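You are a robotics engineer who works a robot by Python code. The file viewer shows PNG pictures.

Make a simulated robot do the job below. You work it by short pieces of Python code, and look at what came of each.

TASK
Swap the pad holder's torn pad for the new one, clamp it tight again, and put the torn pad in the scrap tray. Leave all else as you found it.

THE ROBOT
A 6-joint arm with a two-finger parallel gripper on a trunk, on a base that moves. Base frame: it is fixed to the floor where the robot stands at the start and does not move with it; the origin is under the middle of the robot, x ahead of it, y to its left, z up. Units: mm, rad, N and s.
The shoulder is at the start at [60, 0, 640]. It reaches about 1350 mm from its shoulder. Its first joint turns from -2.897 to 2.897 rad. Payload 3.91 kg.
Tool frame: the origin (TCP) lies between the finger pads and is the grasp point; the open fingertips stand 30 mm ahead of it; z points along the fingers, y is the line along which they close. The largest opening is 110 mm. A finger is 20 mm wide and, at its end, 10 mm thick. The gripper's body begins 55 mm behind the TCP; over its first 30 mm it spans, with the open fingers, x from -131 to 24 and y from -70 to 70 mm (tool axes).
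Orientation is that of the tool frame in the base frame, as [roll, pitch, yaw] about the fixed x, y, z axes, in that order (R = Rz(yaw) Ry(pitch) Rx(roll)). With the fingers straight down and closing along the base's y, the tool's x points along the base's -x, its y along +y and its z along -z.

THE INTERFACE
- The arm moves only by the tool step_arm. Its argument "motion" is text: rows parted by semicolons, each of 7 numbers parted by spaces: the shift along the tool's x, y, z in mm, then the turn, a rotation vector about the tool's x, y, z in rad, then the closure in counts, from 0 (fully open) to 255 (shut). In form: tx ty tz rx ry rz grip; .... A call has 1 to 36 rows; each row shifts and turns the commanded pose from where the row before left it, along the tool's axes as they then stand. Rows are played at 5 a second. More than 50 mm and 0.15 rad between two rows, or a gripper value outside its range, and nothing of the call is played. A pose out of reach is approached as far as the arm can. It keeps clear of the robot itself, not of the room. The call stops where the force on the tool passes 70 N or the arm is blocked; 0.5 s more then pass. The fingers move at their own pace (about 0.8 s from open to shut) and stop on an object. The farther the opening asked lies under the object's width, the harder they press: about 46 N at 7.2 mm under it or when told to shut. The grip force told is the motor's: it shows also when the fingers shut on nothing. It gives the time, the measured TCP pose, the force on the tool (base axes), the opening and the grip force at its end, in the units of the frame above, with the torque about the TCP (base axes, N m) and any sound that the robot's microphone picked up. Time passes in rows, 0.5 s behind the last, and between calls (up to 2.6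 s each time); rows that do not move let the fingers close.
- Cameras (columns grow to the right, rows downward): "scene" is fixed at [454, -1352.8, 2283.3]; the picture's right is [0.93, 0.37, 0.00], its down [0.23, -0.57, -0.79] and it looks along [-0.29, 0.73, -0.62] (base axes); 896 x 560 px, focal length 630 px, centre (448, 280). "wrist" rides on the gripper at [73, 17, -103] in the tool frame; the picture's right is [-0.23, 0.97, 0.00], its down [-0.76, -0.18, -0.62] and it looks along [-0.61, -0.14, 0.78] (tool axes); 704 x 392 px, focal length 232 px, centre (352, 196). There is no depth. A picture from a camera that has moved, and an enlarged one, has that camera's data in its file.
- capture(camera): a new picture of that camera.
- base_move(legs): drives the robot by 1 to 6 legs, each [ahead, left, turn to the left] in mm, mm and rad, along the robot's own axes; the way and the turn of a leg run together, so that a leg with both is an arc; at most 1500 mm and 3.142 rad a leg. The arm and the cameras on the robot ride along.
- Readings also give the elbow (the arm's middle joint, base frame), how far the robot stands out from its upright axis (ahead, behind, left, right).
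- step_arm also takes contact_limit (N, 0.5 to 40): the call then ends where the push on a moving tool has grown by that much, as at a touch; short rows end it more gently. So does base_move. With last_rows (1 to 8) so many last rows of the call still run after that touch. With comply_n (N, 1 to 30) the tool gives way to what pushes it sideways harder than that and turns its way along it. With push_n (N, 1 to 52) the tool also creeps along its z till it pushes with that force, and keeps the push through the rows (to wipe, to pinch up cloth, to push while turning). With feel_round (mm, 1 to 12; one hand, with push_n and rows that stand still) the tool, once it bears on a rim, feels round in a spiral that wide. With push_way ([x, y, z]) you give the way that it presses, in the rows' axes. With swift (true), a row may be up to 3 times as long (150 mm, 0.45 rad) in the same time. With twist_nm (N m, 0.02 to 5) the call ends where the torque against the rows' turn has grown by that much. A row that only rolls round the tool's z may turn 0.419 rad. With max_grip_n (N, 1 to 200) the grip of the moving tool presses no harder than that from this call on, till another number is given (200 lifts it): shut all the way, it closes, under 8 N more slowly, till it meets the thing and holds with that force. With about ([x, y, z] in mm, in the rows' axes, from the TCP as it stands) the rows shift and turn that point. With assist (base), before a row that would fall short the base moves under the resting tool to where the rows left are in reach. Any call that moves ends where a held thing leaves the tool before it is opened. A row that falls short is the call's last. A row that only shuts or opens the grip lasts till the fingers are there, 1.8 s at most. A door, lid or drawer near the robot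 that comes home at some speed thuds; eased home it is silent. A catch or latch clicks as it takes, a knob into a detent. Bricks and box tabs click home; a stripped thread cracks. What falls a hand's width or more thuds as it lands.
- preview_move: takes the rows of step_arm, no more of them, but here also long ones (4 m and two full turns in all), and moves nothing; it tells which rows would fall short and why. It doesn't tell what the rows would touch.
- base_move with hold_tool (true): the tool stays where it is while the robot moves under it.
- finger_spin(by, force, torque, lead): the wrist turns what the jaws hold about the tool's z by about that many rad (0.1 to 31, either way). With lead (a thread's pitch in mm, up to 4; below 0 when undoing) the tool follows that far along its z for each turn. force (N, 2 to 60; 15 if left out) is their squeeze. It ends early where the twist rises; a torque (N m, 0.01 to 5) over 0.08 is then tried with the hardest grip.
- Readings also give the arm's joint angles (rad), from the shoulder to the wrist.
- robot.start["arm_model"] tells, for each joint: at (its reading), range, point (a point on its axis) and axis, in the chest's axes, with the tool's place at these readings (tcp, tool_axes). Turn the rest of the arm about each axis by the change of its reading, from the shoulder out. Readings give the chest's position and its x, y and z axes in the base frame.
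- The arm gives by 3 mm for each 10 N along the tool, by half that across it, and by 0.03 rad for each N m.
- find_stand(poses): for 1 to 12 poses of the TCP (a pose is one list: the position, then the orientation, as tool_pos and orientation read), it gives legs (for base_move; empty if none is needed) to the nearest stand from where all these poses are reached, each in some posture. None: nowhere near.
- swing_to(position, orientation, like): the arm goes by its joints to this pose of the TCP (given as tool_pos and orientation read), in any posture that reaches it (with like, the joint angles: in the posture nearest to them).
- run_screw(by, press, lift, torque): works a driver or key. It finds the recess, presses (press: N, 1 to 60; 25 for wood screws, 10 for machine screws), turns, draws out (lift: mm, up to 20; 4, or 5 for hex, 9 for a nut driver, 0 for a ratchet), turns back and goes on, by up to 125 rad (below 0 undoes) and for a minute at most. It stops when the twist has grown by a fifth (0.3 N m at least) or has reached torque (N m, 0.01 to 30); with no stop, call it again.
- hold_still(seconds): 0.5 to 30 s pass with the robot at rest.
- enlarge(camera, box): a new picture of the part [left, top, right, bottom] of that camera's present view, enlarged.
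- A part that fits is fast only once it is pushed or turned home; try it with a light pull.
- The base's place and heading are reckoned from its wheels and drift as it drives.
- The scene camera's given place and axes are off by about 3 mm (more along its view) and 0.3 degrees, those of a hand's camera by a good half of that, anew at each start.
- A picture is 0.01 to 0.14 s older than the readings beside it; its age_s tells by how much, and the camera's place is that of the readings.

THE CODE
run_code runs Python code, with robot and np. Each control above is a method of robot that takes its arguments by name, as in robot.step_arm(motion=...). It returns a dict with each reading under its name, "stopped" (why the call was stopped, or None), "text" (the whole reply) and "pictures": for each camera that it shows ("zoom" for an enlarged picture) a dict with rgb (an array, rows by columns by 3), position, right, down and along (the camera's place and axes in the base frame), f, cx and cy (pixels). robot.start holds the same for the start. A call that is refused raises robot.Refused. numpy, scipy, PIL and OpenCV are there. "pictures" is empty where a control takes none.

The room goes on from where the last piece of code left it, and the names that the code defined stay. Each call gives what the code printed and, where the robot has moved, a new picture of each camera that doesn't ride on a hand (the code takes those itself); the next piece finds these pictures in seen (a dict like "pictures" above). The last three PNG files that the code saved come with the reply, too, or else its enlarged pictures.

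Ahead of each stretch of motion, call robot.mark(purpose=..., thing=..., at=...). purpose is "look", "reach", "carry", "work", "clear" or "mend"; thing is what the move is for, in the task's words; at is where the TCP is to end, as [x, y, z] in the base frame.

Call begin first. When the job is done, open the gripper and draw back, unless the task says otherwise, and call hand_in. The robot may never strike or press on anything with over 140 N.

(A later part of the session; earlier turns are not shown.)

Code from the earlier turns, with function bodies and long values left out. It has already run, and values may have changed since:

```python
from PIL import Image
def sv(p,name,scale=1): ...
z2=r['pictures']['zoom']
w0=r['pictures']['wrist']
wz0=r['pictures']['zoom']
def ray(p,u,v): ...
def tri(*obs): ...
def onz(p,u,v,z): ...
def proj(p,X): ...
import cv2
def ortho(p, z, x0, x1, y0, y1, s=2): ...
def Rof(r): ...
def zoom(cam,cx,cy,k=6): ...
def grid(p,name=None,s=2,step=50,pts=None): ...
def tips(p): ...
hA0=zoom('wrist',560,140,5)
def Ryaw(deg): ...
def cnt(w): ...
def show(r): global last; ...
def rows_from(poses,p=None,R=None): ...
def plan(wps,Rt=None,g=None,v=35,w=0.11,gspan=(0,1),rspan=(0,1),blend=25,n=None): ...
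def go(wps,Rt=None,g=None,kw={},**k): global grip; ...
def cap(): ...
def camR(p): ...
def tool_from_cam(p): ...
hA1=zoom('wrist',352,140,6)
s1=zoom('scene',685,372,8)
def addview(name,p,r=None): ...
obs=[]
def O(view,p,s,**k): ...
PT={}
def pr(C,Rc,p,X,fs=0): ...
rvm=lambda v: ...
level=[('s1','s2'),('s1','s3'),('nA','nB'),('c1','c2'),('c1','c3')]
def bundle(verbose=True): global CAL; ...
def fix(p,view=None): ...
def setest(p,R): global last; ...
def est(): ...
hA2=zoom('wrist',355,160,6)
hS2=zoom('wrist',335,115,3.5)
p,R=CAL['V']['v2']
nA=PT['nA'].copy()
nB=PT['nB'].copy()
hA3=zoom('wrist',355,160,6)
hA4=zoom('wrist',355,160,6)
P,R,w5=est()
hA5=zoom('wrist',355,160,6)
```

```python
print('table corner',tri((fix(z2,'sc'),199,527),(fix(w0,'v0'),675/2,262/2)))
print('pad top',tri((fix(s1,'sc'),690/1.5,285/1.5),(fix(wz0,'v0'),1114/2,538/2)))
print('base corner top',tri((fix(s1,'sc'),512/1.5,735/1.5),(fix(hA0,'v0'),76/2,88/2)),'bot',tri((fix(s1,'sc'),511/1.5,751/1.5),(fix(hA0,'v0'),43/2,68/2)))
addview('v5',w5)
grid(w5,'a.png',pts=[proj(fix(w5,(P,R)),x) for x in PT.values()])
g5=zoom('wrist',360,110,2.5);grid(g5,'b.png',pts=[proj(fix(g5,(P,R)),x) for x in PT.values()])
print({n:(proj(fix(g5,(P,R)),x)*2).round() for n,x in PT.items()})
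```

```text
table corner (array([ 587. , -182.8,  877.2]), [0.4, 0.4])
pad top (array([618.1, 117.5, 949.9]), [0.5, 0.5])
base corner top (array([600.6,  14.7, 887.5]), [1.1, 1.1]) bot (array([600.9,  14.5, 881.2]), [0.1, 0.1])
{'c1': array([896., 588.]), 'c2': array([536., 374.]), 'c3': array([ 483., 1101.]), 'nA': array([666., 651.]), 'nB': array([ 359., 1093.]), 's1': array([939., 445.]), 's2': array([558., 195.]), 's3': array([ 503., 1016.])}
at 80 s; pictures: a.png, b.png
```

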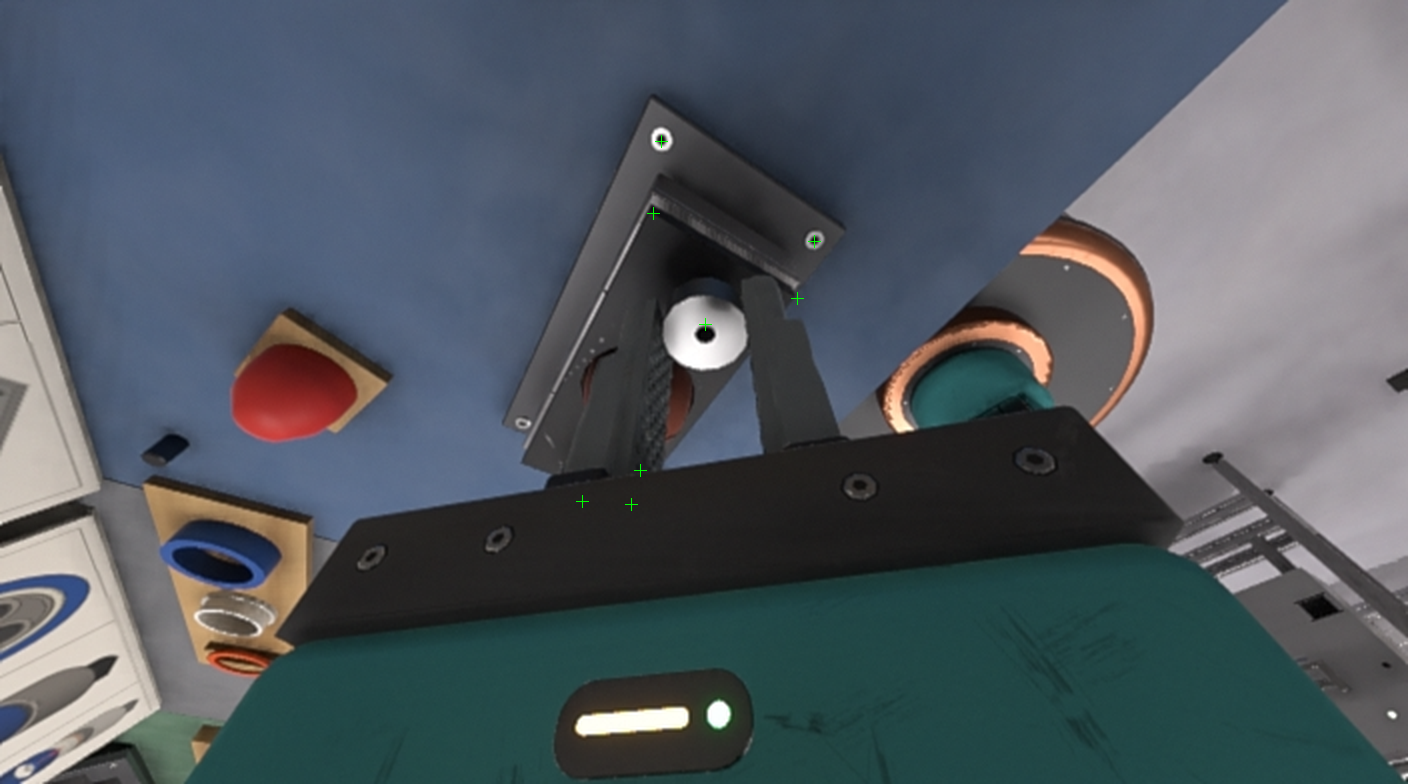

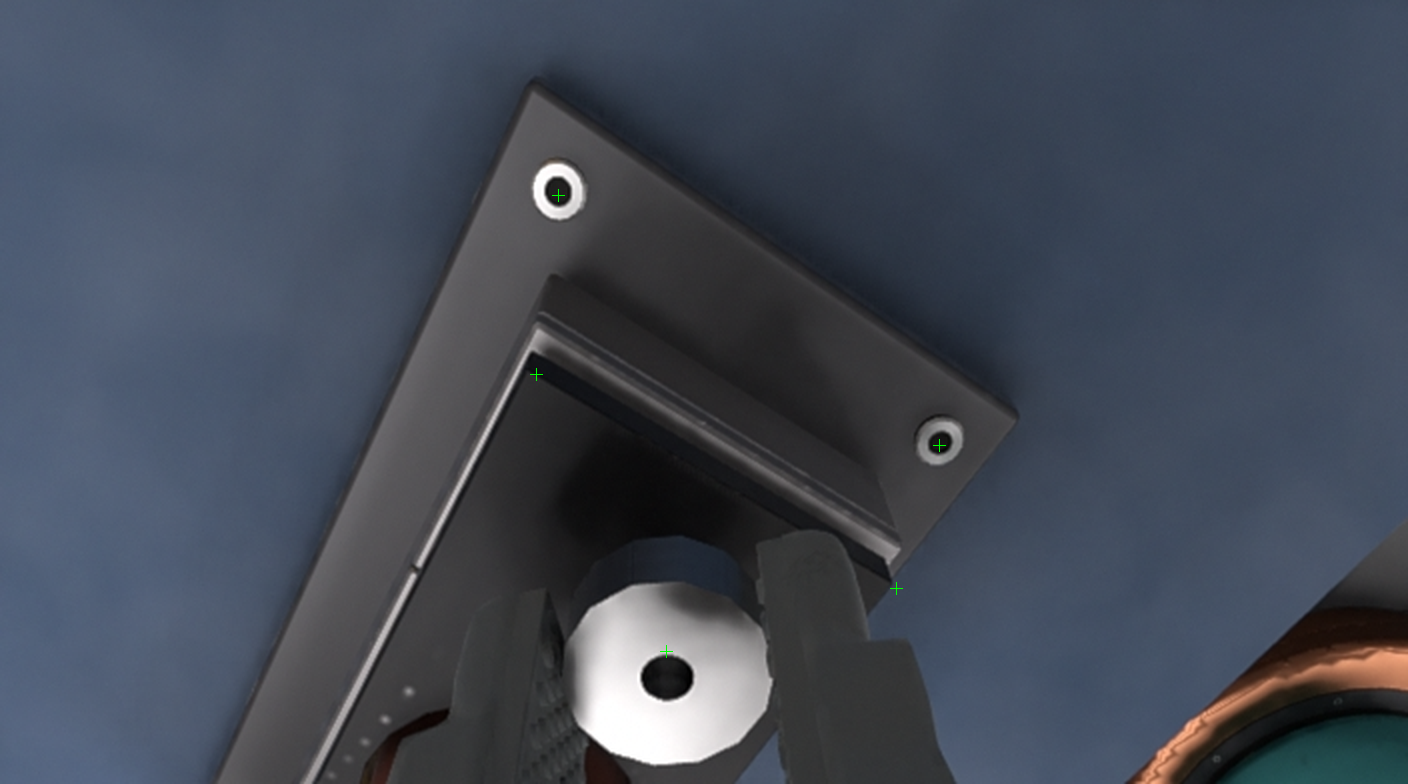

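```python
np5=zoom('wrist',155,188,4.5);grid(np5,'a.png')
s45=zoom('wrist',265,215,6);grid(s45,'b.png')
O('v5',g5,2,s1=(940,442),s2=(558,191))
TH=18.11;uu=np.array([np.cos(np.radians(TH)),np.sin(np.radians(TH)),0]);vv=np.array([-uu[1],uu[0],0])
H=(nA+nB)/2;H[2]=0
def hp(u,v,z): return H+uu*u+vv*v+[0,0,z]
def uv(X): d=np.array(X)-H;return np.round([d@uu,d@vv,X[2]],2)
setest(P,R);grip=255
LA=hp(0,-130,918.5)
robot.mark(purpose='carry',thing='near thumb nut (set aside on the bench)',at=list(LA))
r=go([[P[0],P[1],1000],hp(0,-130,1000),hp(0,-130,926)],Ryaw(108),v=20,blend=14,rspan=(0.12,0.85),kw=dict(max_grip_n=25))
P,R,_=est();setest(P,R)
r=go([[P[0],P[1],914]],n=4,kw=dict(contact_limit=3))
P,R,w6=est()
grid(zoom('scene',695,405,12),'c.png',1.2)
```

```text
pos [655.2, -10.3, 925.0] yaw 108.04 z [-0.0031 -0.0021 -1.    ] F [-0.1, -0.6, -0.8] T [0.01, 0.0, 0.01] w 25.2 ff 22.0 stop None
    ["joints allow a turn about the tool's z of: [4.887, -1.047]"] q7 -1.902
cam [656.1  -9.8 925.6] est [655.64 -10.06 925.31] yaw 108.09 [-0.0041 -0.0016 -1.    ]
pos [656.3, -9.9, 917.2] yaw 108.15 z [-0.0041 -0.0024 -1.    ] F [0.5, 0.7, 1.0] T [0.03, 0.01, -0.03] w 25.2 ff 22.6 stop stopped in row 4: the force on the tool changed by as much as was asked; the commanded pose now lies on the row's line, as far along as the tool got
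    ["joints allow a turn about the tool's z of: [4.887, -1.047]", "stopped in row 4: the force on the tool changed by as much as was asked; the commanded pose now lies on the row's line, as far along as the tool got"] q7 -1.904
cam [655.4  -8.3 919. ] est [655.87  -9.1  918.08] yaw 108.17 [-0.0053 -0.0015 -1.    ]
at 85 s; pictures: scene, a.png, b.png, c.png
```

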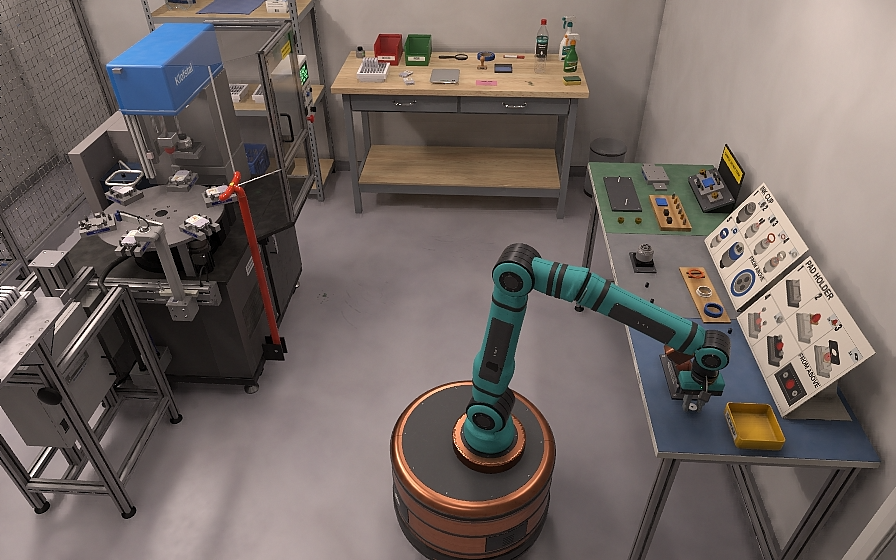

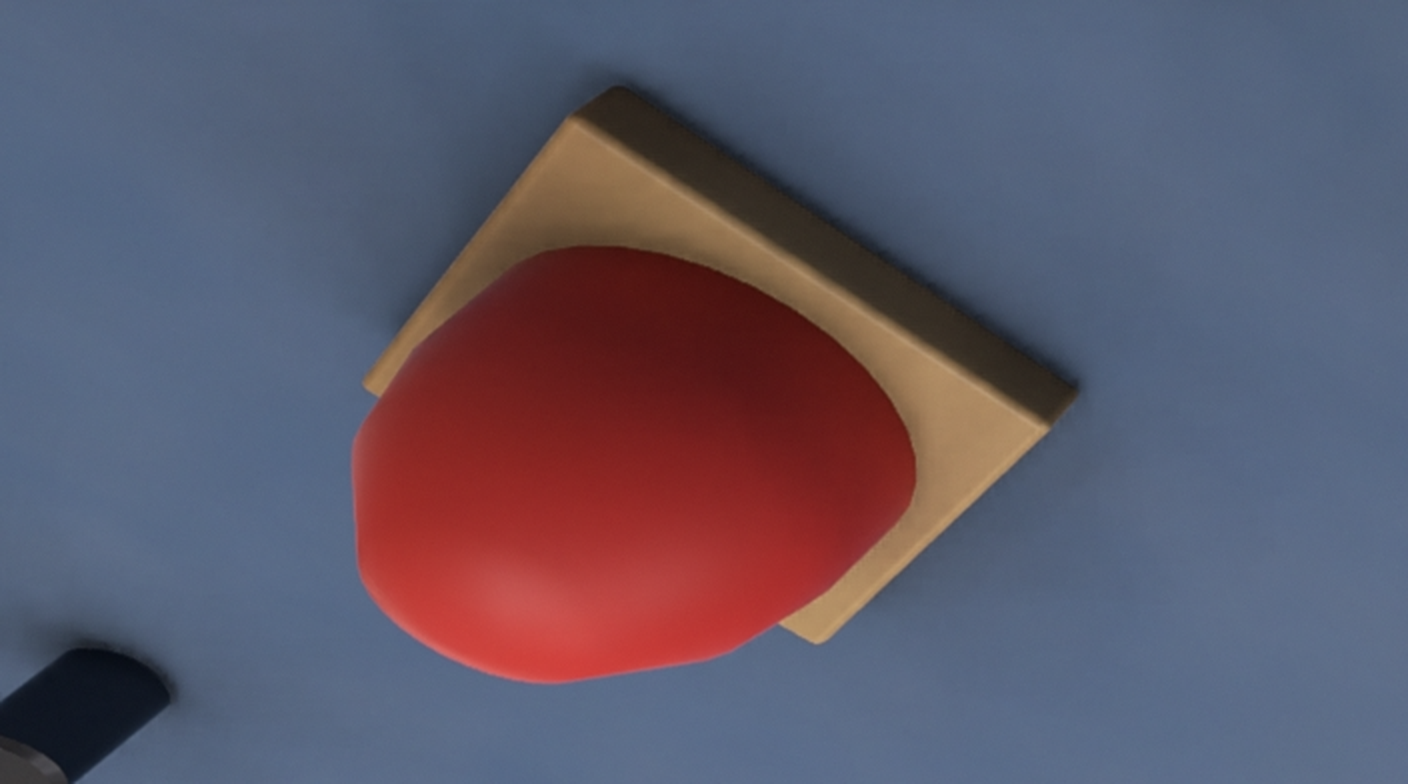

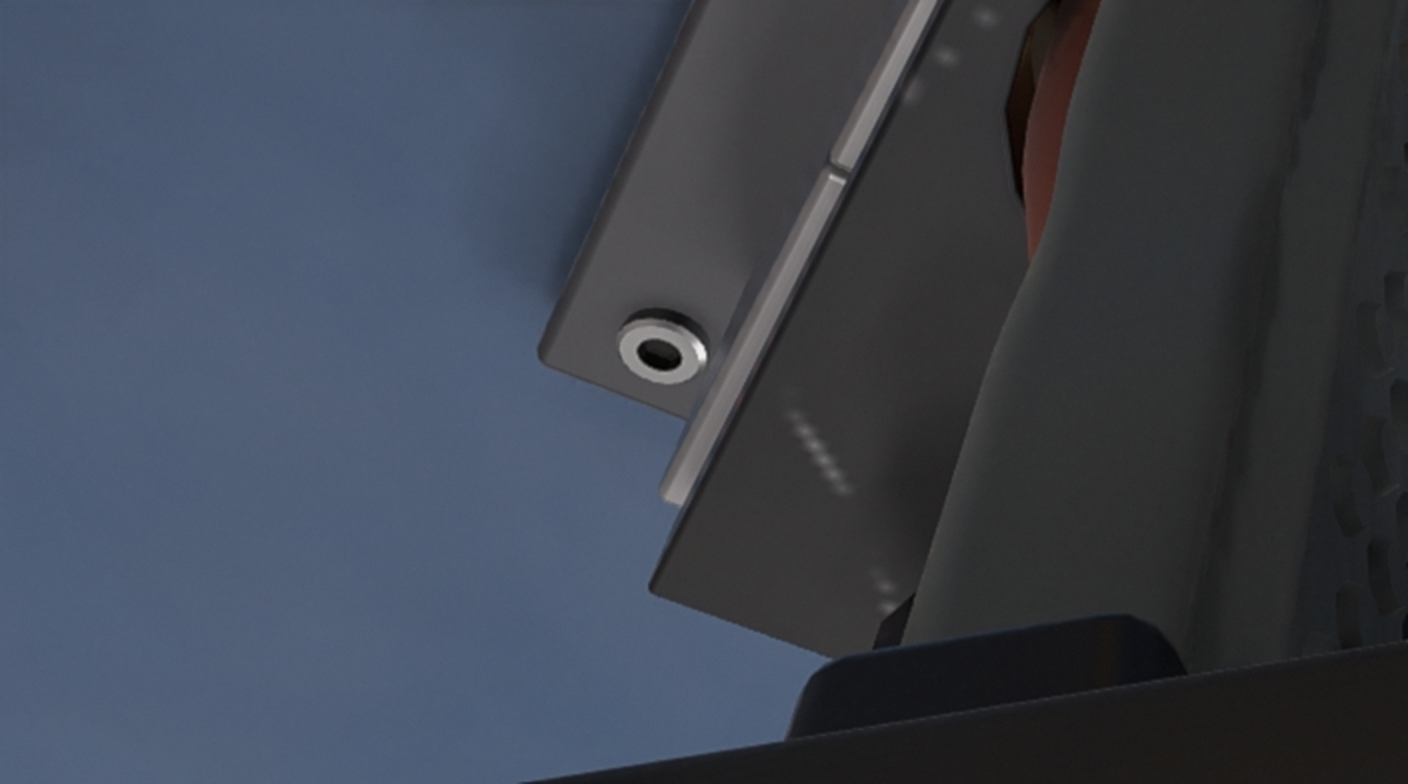

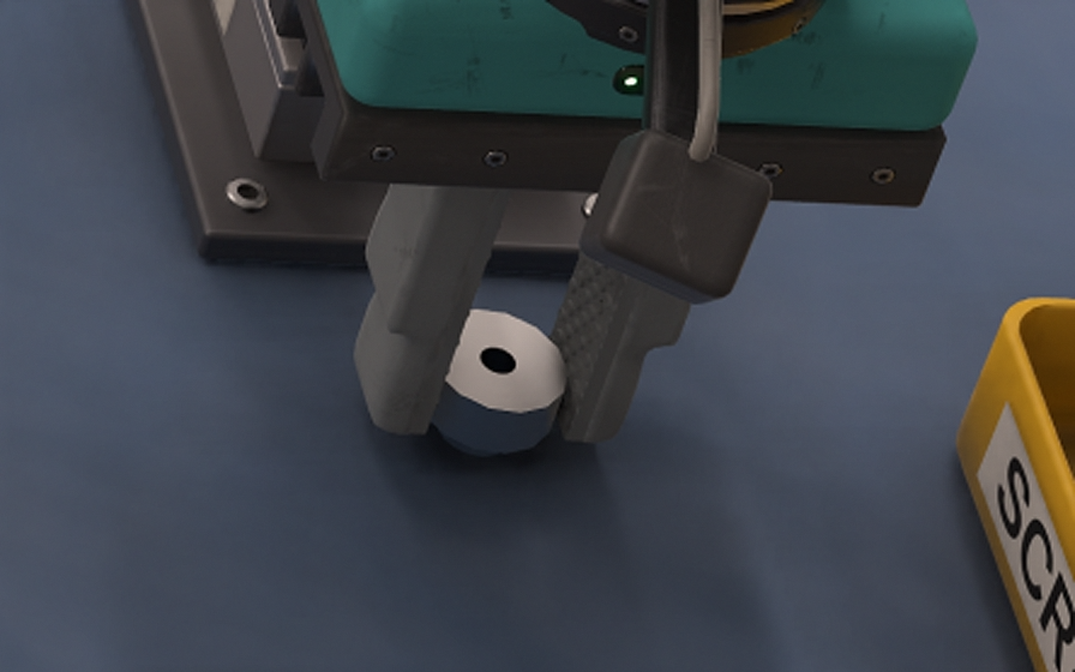

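```python
LA=np.array([655.8,-9.4,918.0])
hA6=zoom('wrist',355,160,6)
O('v5',s45,2,s4=(660,354));PT['s4']=PT['s3']+PT['s2']-PT['s1'];level.append(('s1','s4'))
def setgrip(w,**kw):
    global grip
    grip=cnt(w);return show(robot.step_arm(motion='0 0 0 0 0 0 %d'%grip,**kw))
robot.mark(purpose='clear',thing='near thumb nut',at=[LA[0],LA[1],1005])
setgrip(40);setest(P,R)
robot.mark(purpose='reach',thing='far thumb nut of the pad holder',at=[nB[0],nB[1],962])
r=go([[P[0],P[1],1008],[nB[0],nB[1],1008],[nB[0],nB[1],985]],Ryaw(63.5),v=28,blend=20,rspan=(0.2,0.9))
P,R,w7=est();addview('v7',w7)
from scipy.ndimage import map_coordinates,gaussian_filter
from scipy.optimize import minimize
def circ(q,X,rad,sign=1,rng=2.5):
    # centre of a level circle (dark inside if sign=1) near X; q is a corrected picture
    g=gaussian_filter(np.log(q['rgb'].astype(float).mean(2)+10),0.8)
    a=np.linspace(0,2*np.pi,90,endpoint=False);D=np.stack([np.cos(a),np.sin(a),0*a],1)
    e=1.5*np.linalg.norm(X-q['position'])/q['f']
    def prof(d,rr):
        c=X+[d[0],d[1],0];o=proj(q,c+D*(rr+e))-0.5;i=proj(q,c+D*(rr-e))-0.5
        return sign*(map_coordinates(g,o.T[::-1],order=1,mode='nearest')-map_coordinates(g,i.T[::-1],order=1,mode='nearest'))
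    sc=lambda d:-np.tanh(prof(d,d[2])).mean()
    gs=np.arange(-rng,rng+.01,0.15)
    b=min(([x,y,rad] for x in gs for y in gs),key=sc)
    s=minimize(sc,b,method='Nelder-Mead',options=dict(initial_simplex=np.array(b)+np.r_[np.zeros((1,3)),np.eye(3)*0.1],xatol=0.003))
    c=X+[s.x[0],s.x[1],0]
    return c,proj(q,c),s.x[2],(prof(s.x,s.x[2])>0.12).mean()
RAD=dict(s1=2,s2=2,s3=2,s4=2,nA=3.3,nB=3.3)
def autoobs(view,w,pose,names,out='b.png'):
    tiles=[]
    for n in names:
        u,v=proj(fix(w,pose),PT[n])
        if not(8<u<696 and 8<v<384): continue
        z=zoom('wrist',u,v,6);q=fix(z,pose);c,px,rr,fr=circ(q,PT[n],RAD[n])
        ok=fr>0.72 and abs(rr-RAD[n])<0.3
        print(n,(c-PT[n]).round(2),'r %.2f frac %.2f'%(rr,fr),ok)
        if ok: obs.append((view,z,n,px[0],px[1]))
        im=z['rgb'].copy();cv2.drawMarker(im,(int(px[0]),int(px[1])),(0,255,0) if ok else (255,0,0),0,8,1)
        tiles.append(cv2.getRectSubPix(im,(200,200),(float(px[0]),float(px[1]))))
    if tiles and out: Image.fromarray(np.hstack(tiles)).save(out)
grid(w7,'a.png')
autoobs('v7',w7,(P,R),['s1','s2','s3','s4','nB'])
s7=zoom('scene',693,385,7);grid(s7,'c.png',1.5)
```

```text
pos [655.9, -9.5, 916.9] yaw 108.15 z [-0.005  -0.0027 -1.    ] F [0.6, 0.1, -0.2] T [0.02, -0.02, 0.0] w 40.5 ff 0.2 stop None
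    ['mean force: [0.21, 0.51, 0.27]', "joints allow a turn about the tool's z of: [4.887, -1.047]"] q7 -1.902
pos [598.2, 163.0, 985.3] yaw 63.17 z [ 0.0072 -0.0048 -1.    ] F [-0.1, -0.6, -0.8] T [0.04, 0.0, -0.01] w 40.5 ff 0.1 stop None
    ["joints allow a turn about the tool's z of: [3.665, -2.094]"] q7 -0.806
cam [599.6 162.6 986.4] est [598.88 162.78 985.85] yaw 63.18 [ 0.0073 -0.0035 -1.    ]
s2 [0.25 2.51 0.  ] r 1.85 frac 0.00 False
s3 [-0.57  0.19  0.  ] r 1.94 frac 1.00 True
s4 [4.88 0.66 0.  ] r 1.51 frac 0.54 False
nB [-0.49  0.04  0.  ] r 3.29 frac 0.83 True
at 88 s; pictures: scene, a.png, b.png, c.png
```

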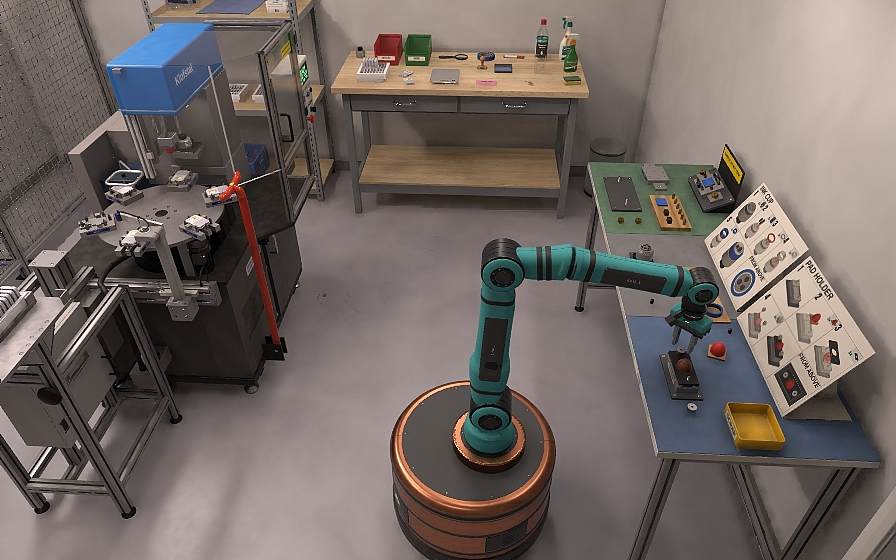

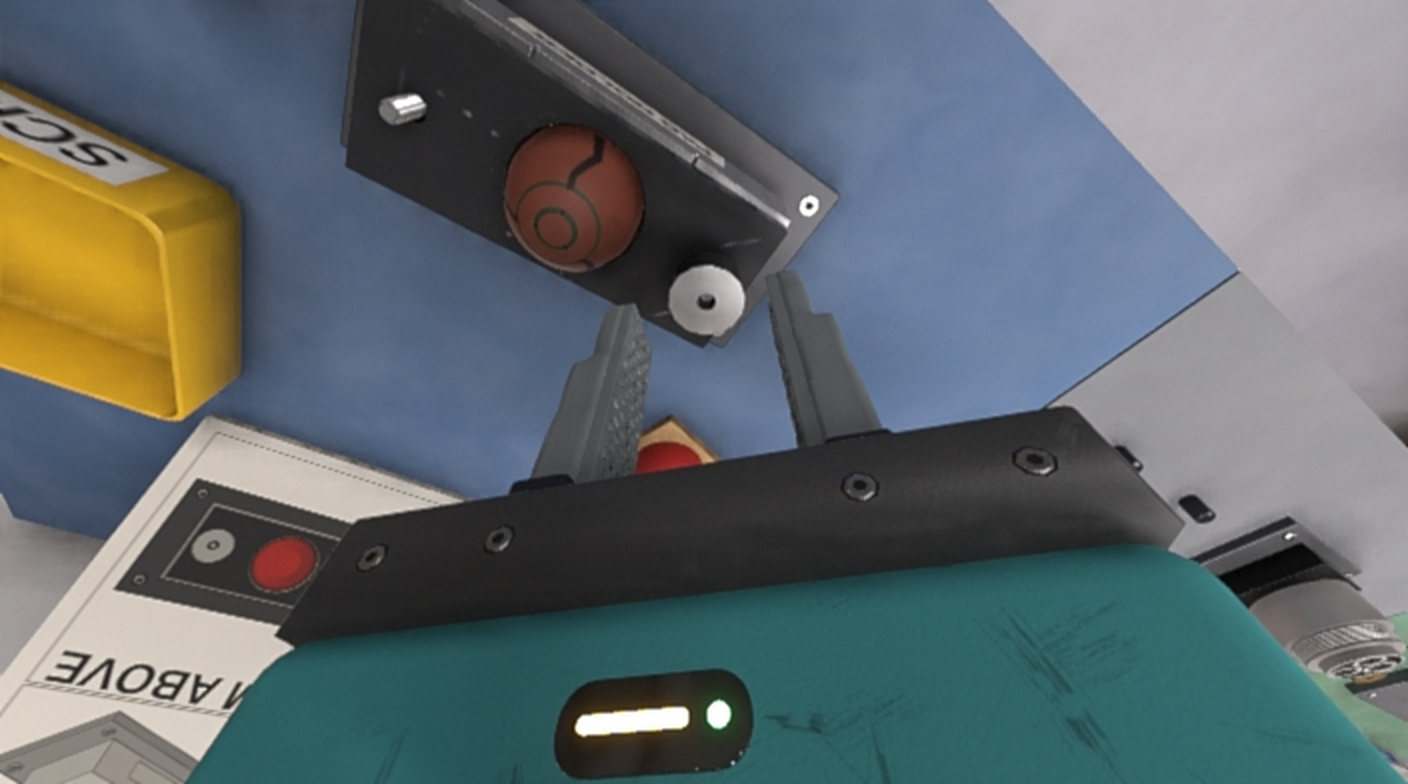

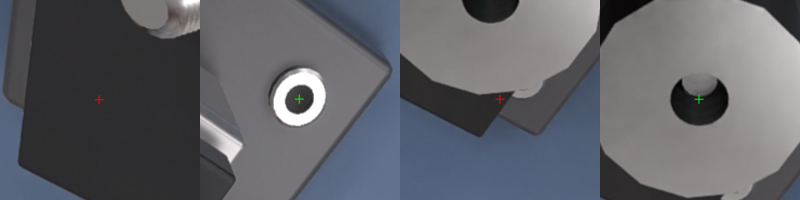

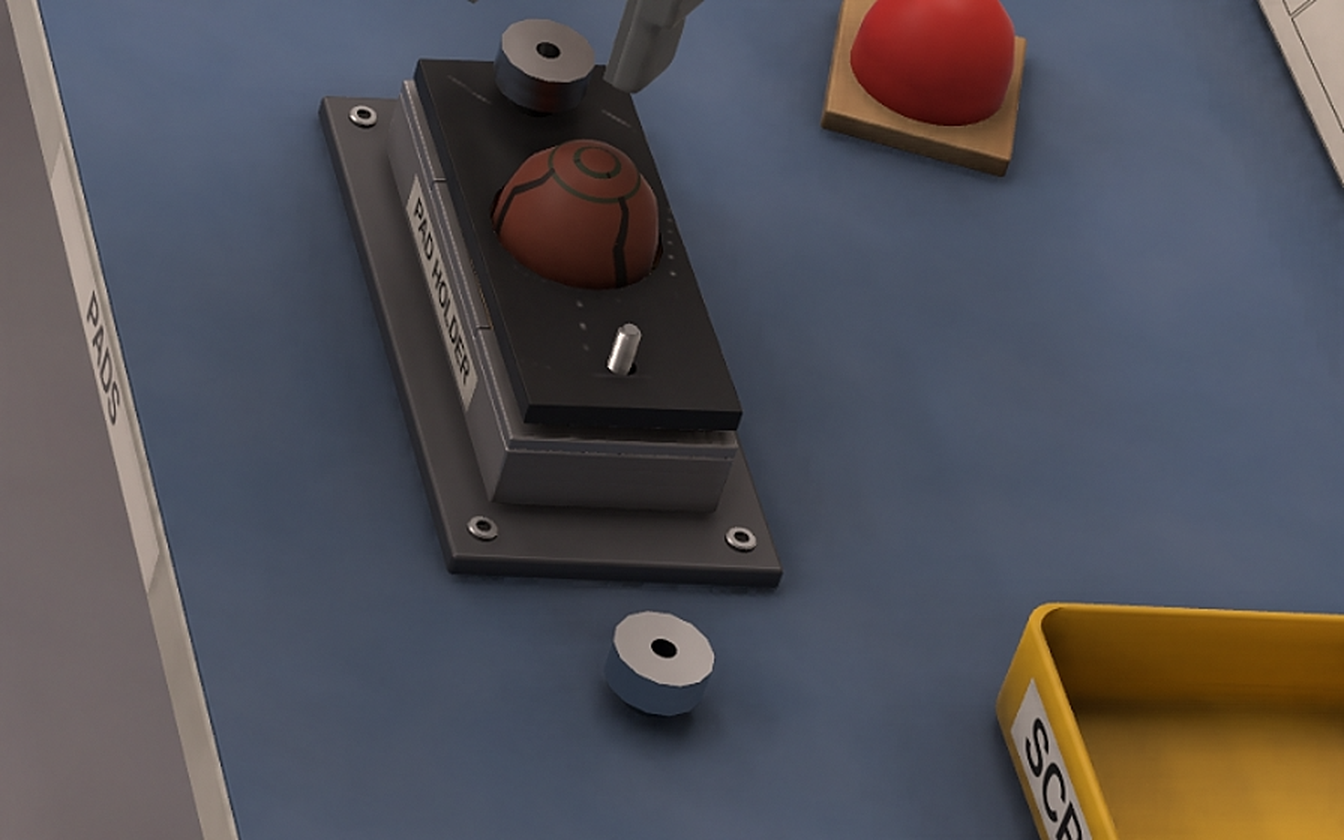

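```python
st7=zoom('wrist',203,55,6);grid(st7,'c.png')
bundle()
nB=PT['nB'].copy();nA=PT['nA'].copy()
setest(*CAL['V']['v7'])
def halftilt(R,yaw,k=0.6):
    T=Ryaw(yaw);z=R[:,2];ax=np.cross([0,0,-1],z)
    return rvm(ax*(1-k))@T
r=go([[nB[0],nB[1],975],[nB[0],nB[1],961.8]],halftilt(CAL['V']['v7'][1],63.5),cnt(35),v=10,blend=5)
P,R,w8=est();addview('v8',w8)
autoobs('v8',w8,(P,R),['s3','nB']);bundle(False)
p,R=CAL['V']['v8'];print(p,R.T@(PT['nB']-p),R[:,2])
```

```text
cost 46.79704823965999 dof 89 par [-0.48 -0.88  0.48 -1.21 -1.75 -1.16  0.42 -2.09  0.55 -1.89  4.19 -2.6
 -1.31 -1.58 -0.4   0.72 -0.01] sd [0.44 0.28 0.65 1.45 1.65 1.45 3.39 3.28 3.55 1.64 2.2  1.84 2.32 2.45
 0.13 0.17 0.3 ]
v0 [ 542.57 -152.16 1070.21] -cam [-0.35 -0.16  0.71] -read [ 0.47  0.44 -0.39]
v1 [ 629.75   62.54 1006.37] -cam [-1.17 -0.29 -0.08] -read [0.65 0.34 0.07]
v2 [630.1   63.79 962.9 ] -cam [-0.41 -0.28 -0.64] -read [ 0.4  -0.31  0.3 ]
v5 [631.81  63.9  972.14] -cam [ 0.27  0.09 -1.03] -read [-0.49  0.4   1.14]
v7 [599.19 162.68 985.81] -cam [-0.36  0.13 -0.59] -read [ 0.99 -0.32  0.51]
c1 [609.37  40.51 925.11] [0.27 0.3  0.76]
c2 [663.89  58.46 925.09] [0.34 0.34 0.76]
c3 [567.22 169.1  925.11] [0.31 0.53 0.77]
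nA [631.76  64.36 945.42] [0.3  0.33 0.76]
nB [599.4  163.11 945.43] [0.31 0.47 0.75]
s1 [607.32  26.98 889.38] [0.27 0.28 0.74]
s2 [673.9   48.82 889.41] [0.32 0.31 0.74]
s3 [557.4  178.99 889.38] [0.31 0.45 0.75]
s4 [624.05 201.13 889.38] [0.43 0.79 0.75]
[]
pos [598.5, 163.5, 960.6] yaw 63.63 z [ 0.0059  0.0015 -1.    ] F [-0.9, 0.5, 0.3] T [0.01, 0.02, 0.0] w 37.0 ff 0.0 stop None
    ["joints allow a turn about the tool's z of: [3.84, -2.094]"] q7 -0.817
cam [599.2 165.  959.9] est [598.83 164.26 960.26] yaw 63.73 [ 0.005   0.0016 -1.    ]
s3 [-0.21  0.67  0.  ] r 1.98 frac 1.00 True
nB [-0.28  0.67  0.  ] r 3.28 frac 0.86 True
[599.00706177 163.84450309 960.21047966] [ 0.30371664 -0.47172002 14.92729271] [ 0.00492887  0.00153403 -0.99998668]
at 90 s; pictures: scene, c.png, b.png
```

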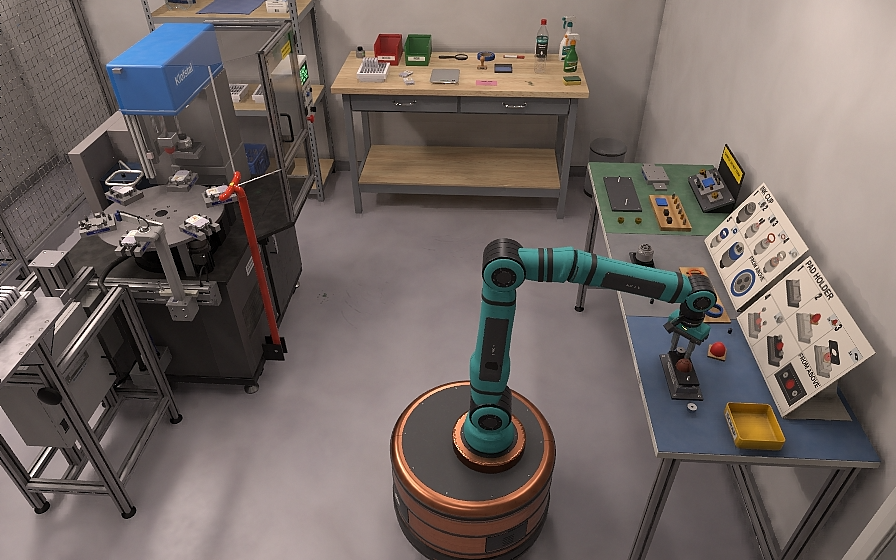

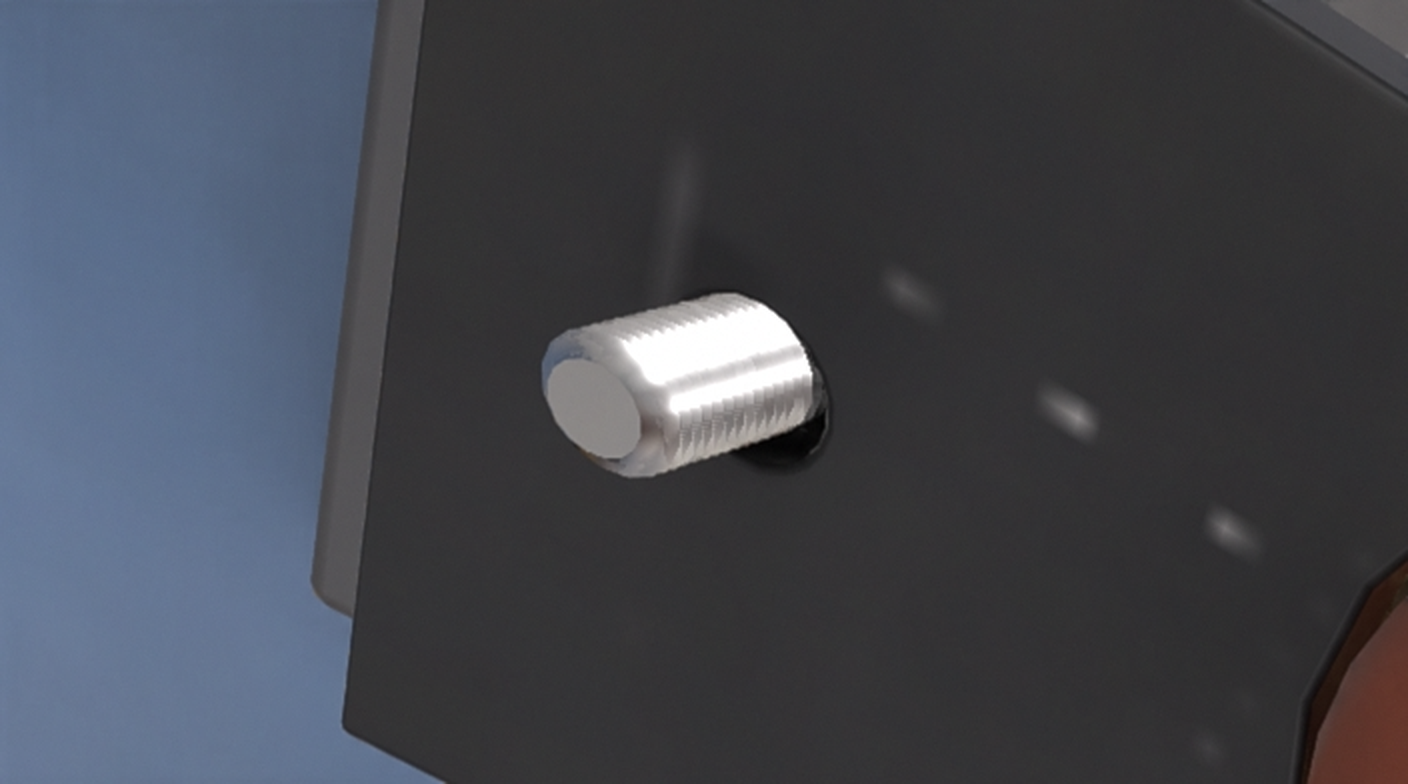

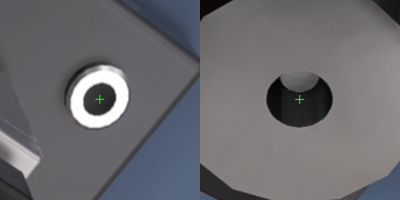

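```python
O('v7',st7,2,tA=(593,408));O('sc',s7,1.5,tA=(630,329));O('v1',hA1,2,tA=(703,376));PT['tA']=nA-[0,0,4.4]
robot.mark(purpose='work',thing='far thumb nut (undo)',at=[nB[0],nB[1],970])
r=show(robot.finger_spin(by=-31,force=30,torque=1.0,lead=-1.0))
P,R,w9=est()
hB9=zoom('wrist',355,160,6);grid(hB9,'b.png',pts=[proj(fix(hB9,(P,R)),P+R@[0,0,17])])
grid(zoom('scene',685,365,10),'c.png',1.2)
```

```text
pos [599.9, 162.5, 964.1] yaw 163.33 z [-0.0017  0.0011 -1.    ] F [-0.5, -0.5, -0.1] T [0.01, -0.03, 0.01] w 38.8 ff 0.0 stop None
    ['mean force: [-0.25, 0.01, -1.64]', 'fingers rolled: -23.736', 'strokes: 9'] q7 -2.557
cam [598.3 164.  965.3] est [599.1  163.26 964.71] yaw 163.33 [-2.2e-03 -3.0e-04 -1.0e+00]
at 152 s; pictures: scene, b.png, c.png
```

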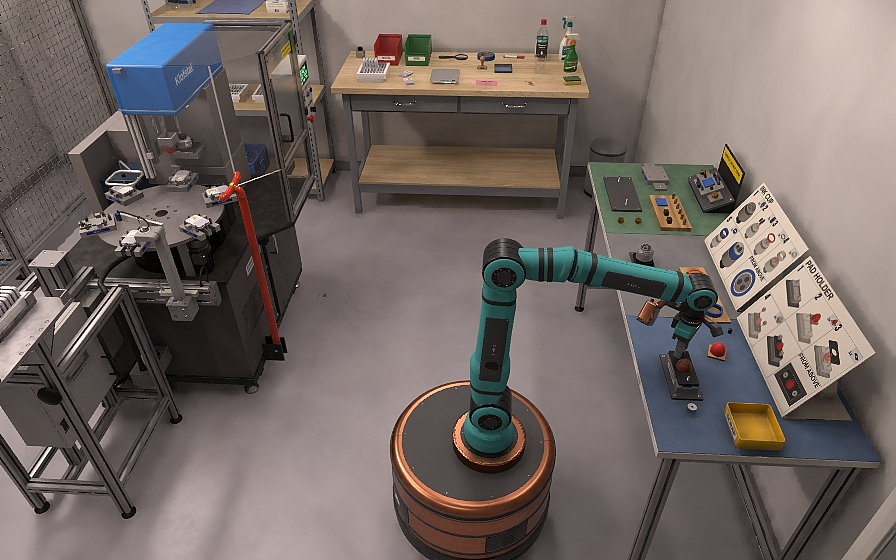

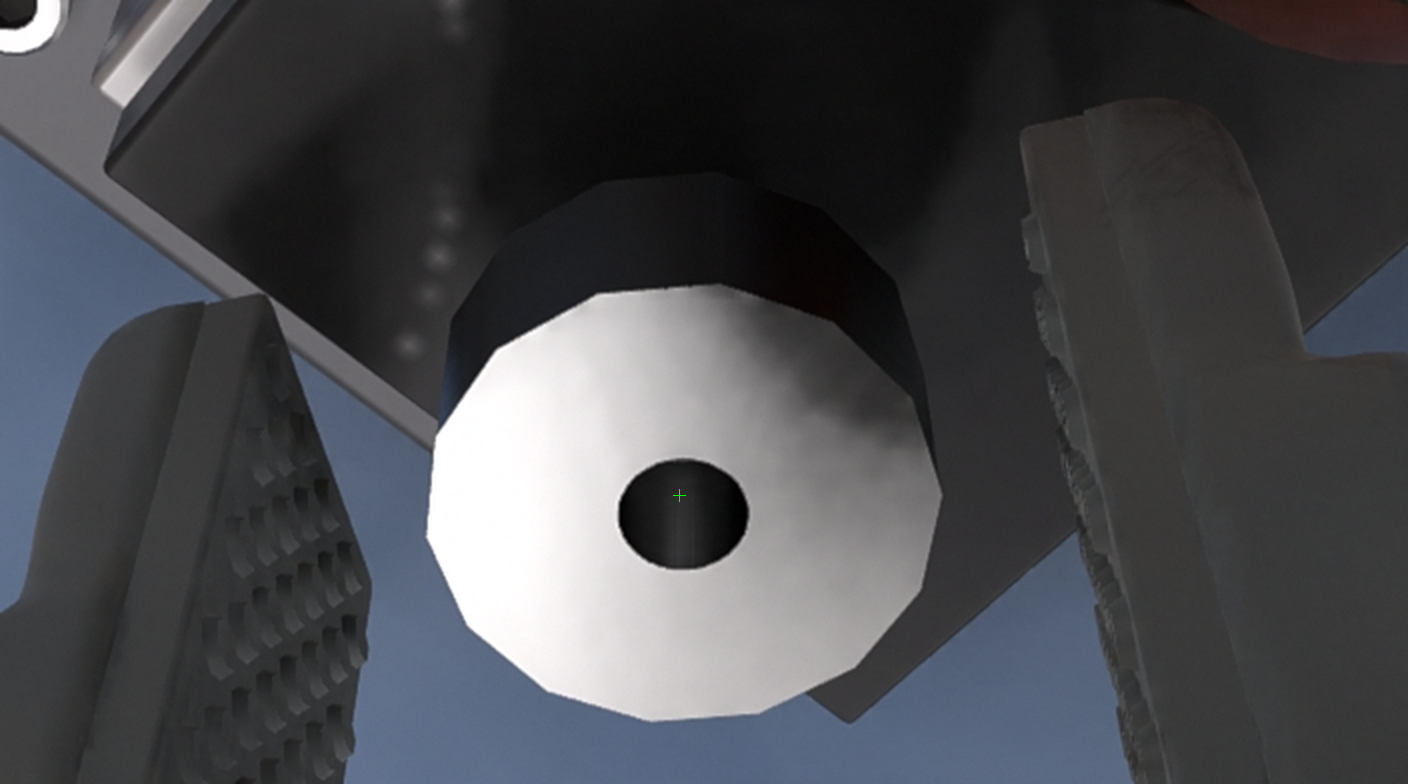

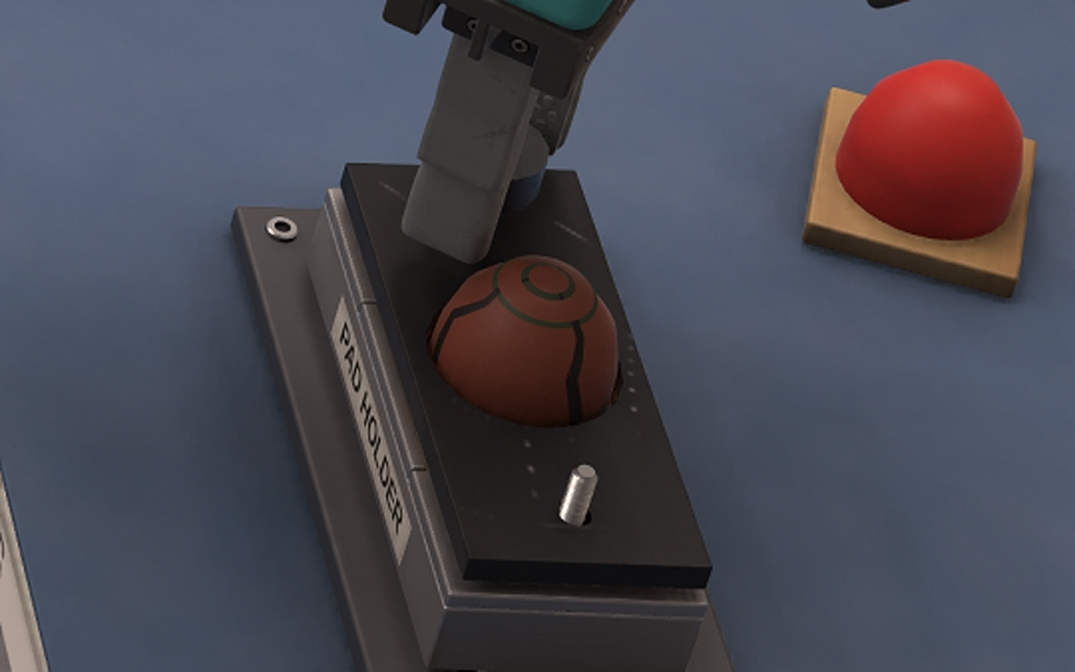

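```python
addview('v9',w9);autoobs('v9',w9,(P,R),['s1','s2','s3','s4'],out=None)
r=show(robot.finger_spin(by=-12,force=20,lead=-1.0))
P,R,w10=est()
hB10=zoom('wrist',355,160,6);grid(hB10,'b.png',pts=[proj(fix(hB10,(P,R)),P+R@[0,0,17])])
grid(zoom('scene',685,365,10),'c.png',1.2)
```

```text
s1 [-2.74 -5.91  0.  ] r 0.23 frac 0.57 False
s3 [0.76 0.96 0.  ] r 1.85 frac 0.00 False
s4 [-0.86 -0.5   0.  ] r 1.95 frac 1.00 True
pos [599.4, 162.6, 969.1] yaw 163.10 z [-5.2e-03 -1.0e-04 -1.0e+00] F [0.0, -0.4, -0.1] T [-0.05, -0.01, 0.0] w 25.3 ff 17.1 stop it has come off its thread and is still held
    ['fingers rolled: -3.142', 'strokes: 2', 'stopped: it has come off its thread and is still held'] q7 -2.553
cam [599.2 163.  970.5] est [599.32 162.81 969.79] yaw 163.17 [-6.2e-03 -9.0e-04 -1.0e+00]
at 164 s; pictures: scene, b.png, c.png
```

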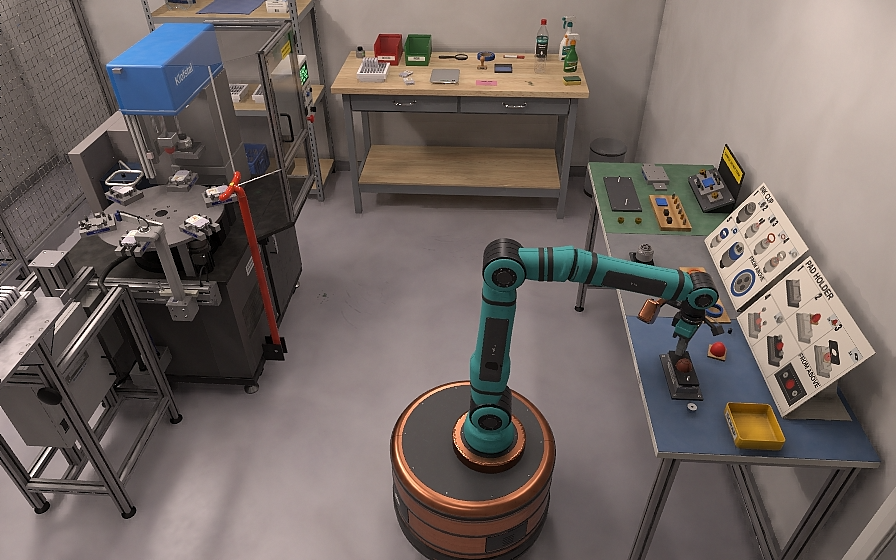

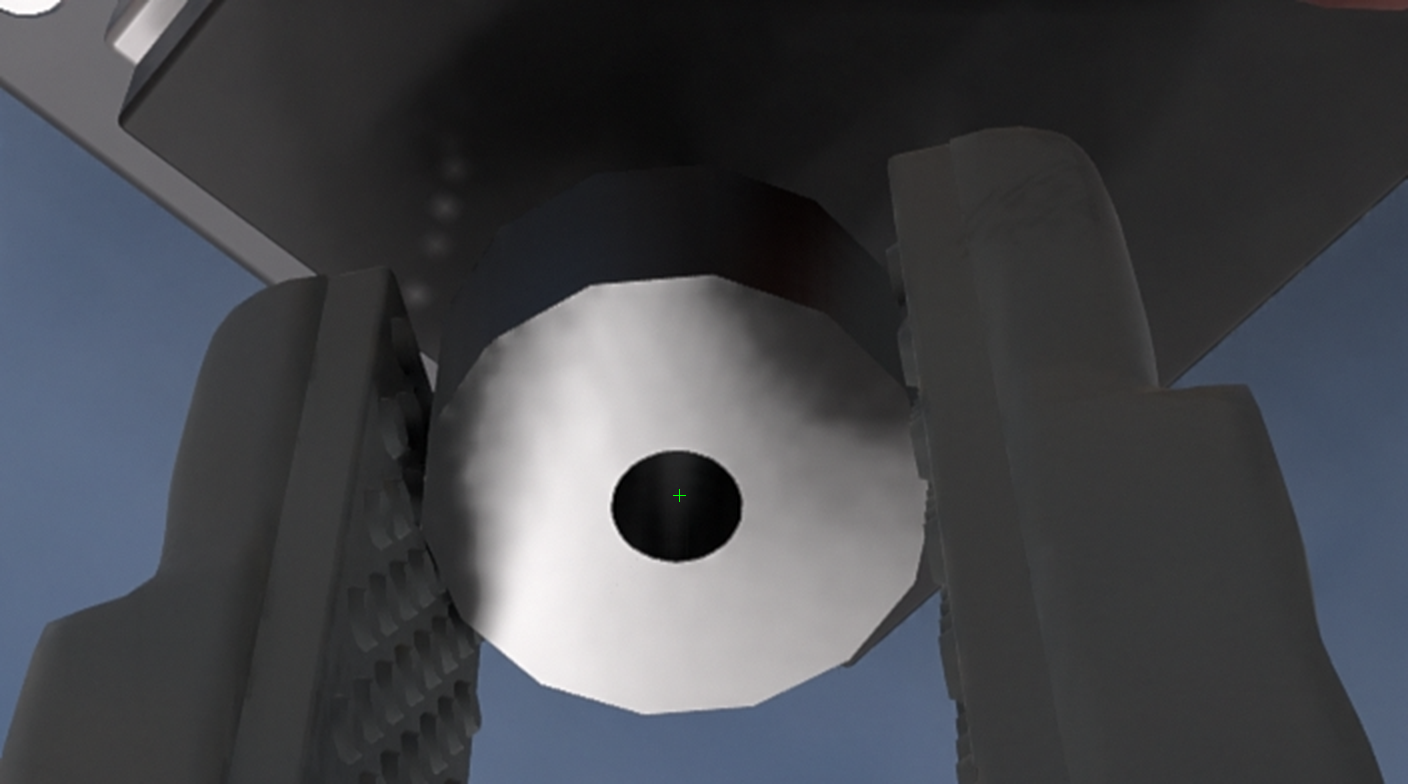

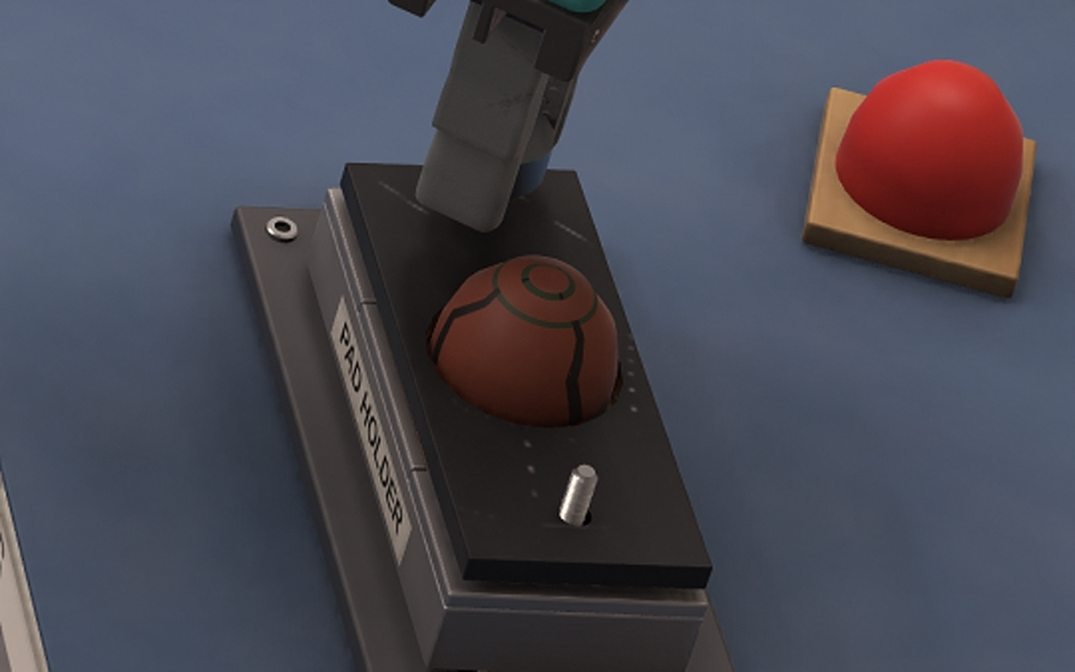

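```python
sn=zoom('scene',716,351,14)
setest(P,R);grip=255
LB=hp(0,130,916)
robot.mark(purpose='carry',thing='far thumb nut (set aside on the bench)',at=list(LB))
r=go([[P[0],P[1],998],hp(0,130,998),hp(0,130,923)],Ryaw(108.1),v=20,blend=14,rspan=(0.12,0.85),kw=dict(max_grip_n=25))
P,R,_=est();setest(P,R)
r=go([[P[0],P[1],911]],n=4,kw=dict(contact_limit=3))
P,R,w11=est();LB=P.copy()
grid(w11,'a.png');grid(sn,'b.png',1.5)
grid(zoom('scene',678,348,10),'c.png',1.2)
```

```text
pos [573.3, 236.3, 922.7] yaw 108.27 z [ 1.0e-04 -5.2e-03 -1.0e+00] F [-0.4, 0.4, -0.6] T [0.04, -0.02, -0.01] w 25.2 ff 22.2 stop None
    ["joints allow a turn about the tool's z of: [4.363, -1.571]"] q7 -1.454
cam [574.6 237.1 922.3] est [573.96 236.7  922.51] yaw 108.39 [ 7.0e-04 -4.2e-03 -1.0e+00]
pos [575.1, 238.1, 914.1] yaw 108.27 z [ 1.0e-04 -5.2e-03 -1.0e+00] F [-0.5, -1.0, 1.1] T [0.05, -0.01, -0.01] w 25.2 ff 22.4 stop stopped in row 4: the force on the tool changed by as much as was asked; the commanded pose now lies on the row's line, as far along as the tool got
    ["joints allow a turn about the tool's z of: [4.363, -1.571]", "stopped in row 4: the force on the tool changed by as much as was asked; the commanded pose now lies on the row's line, as far along as the tool got"] q7 -1.454
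cam [575.5 239.2 916.1] est [575.3  238.66 915.08] yaw 108.33 [ 5.0e-04 -4.7e-03 -1.0e+00]
at 169 s; pictures: scene, a.png, b.png, c.png
```

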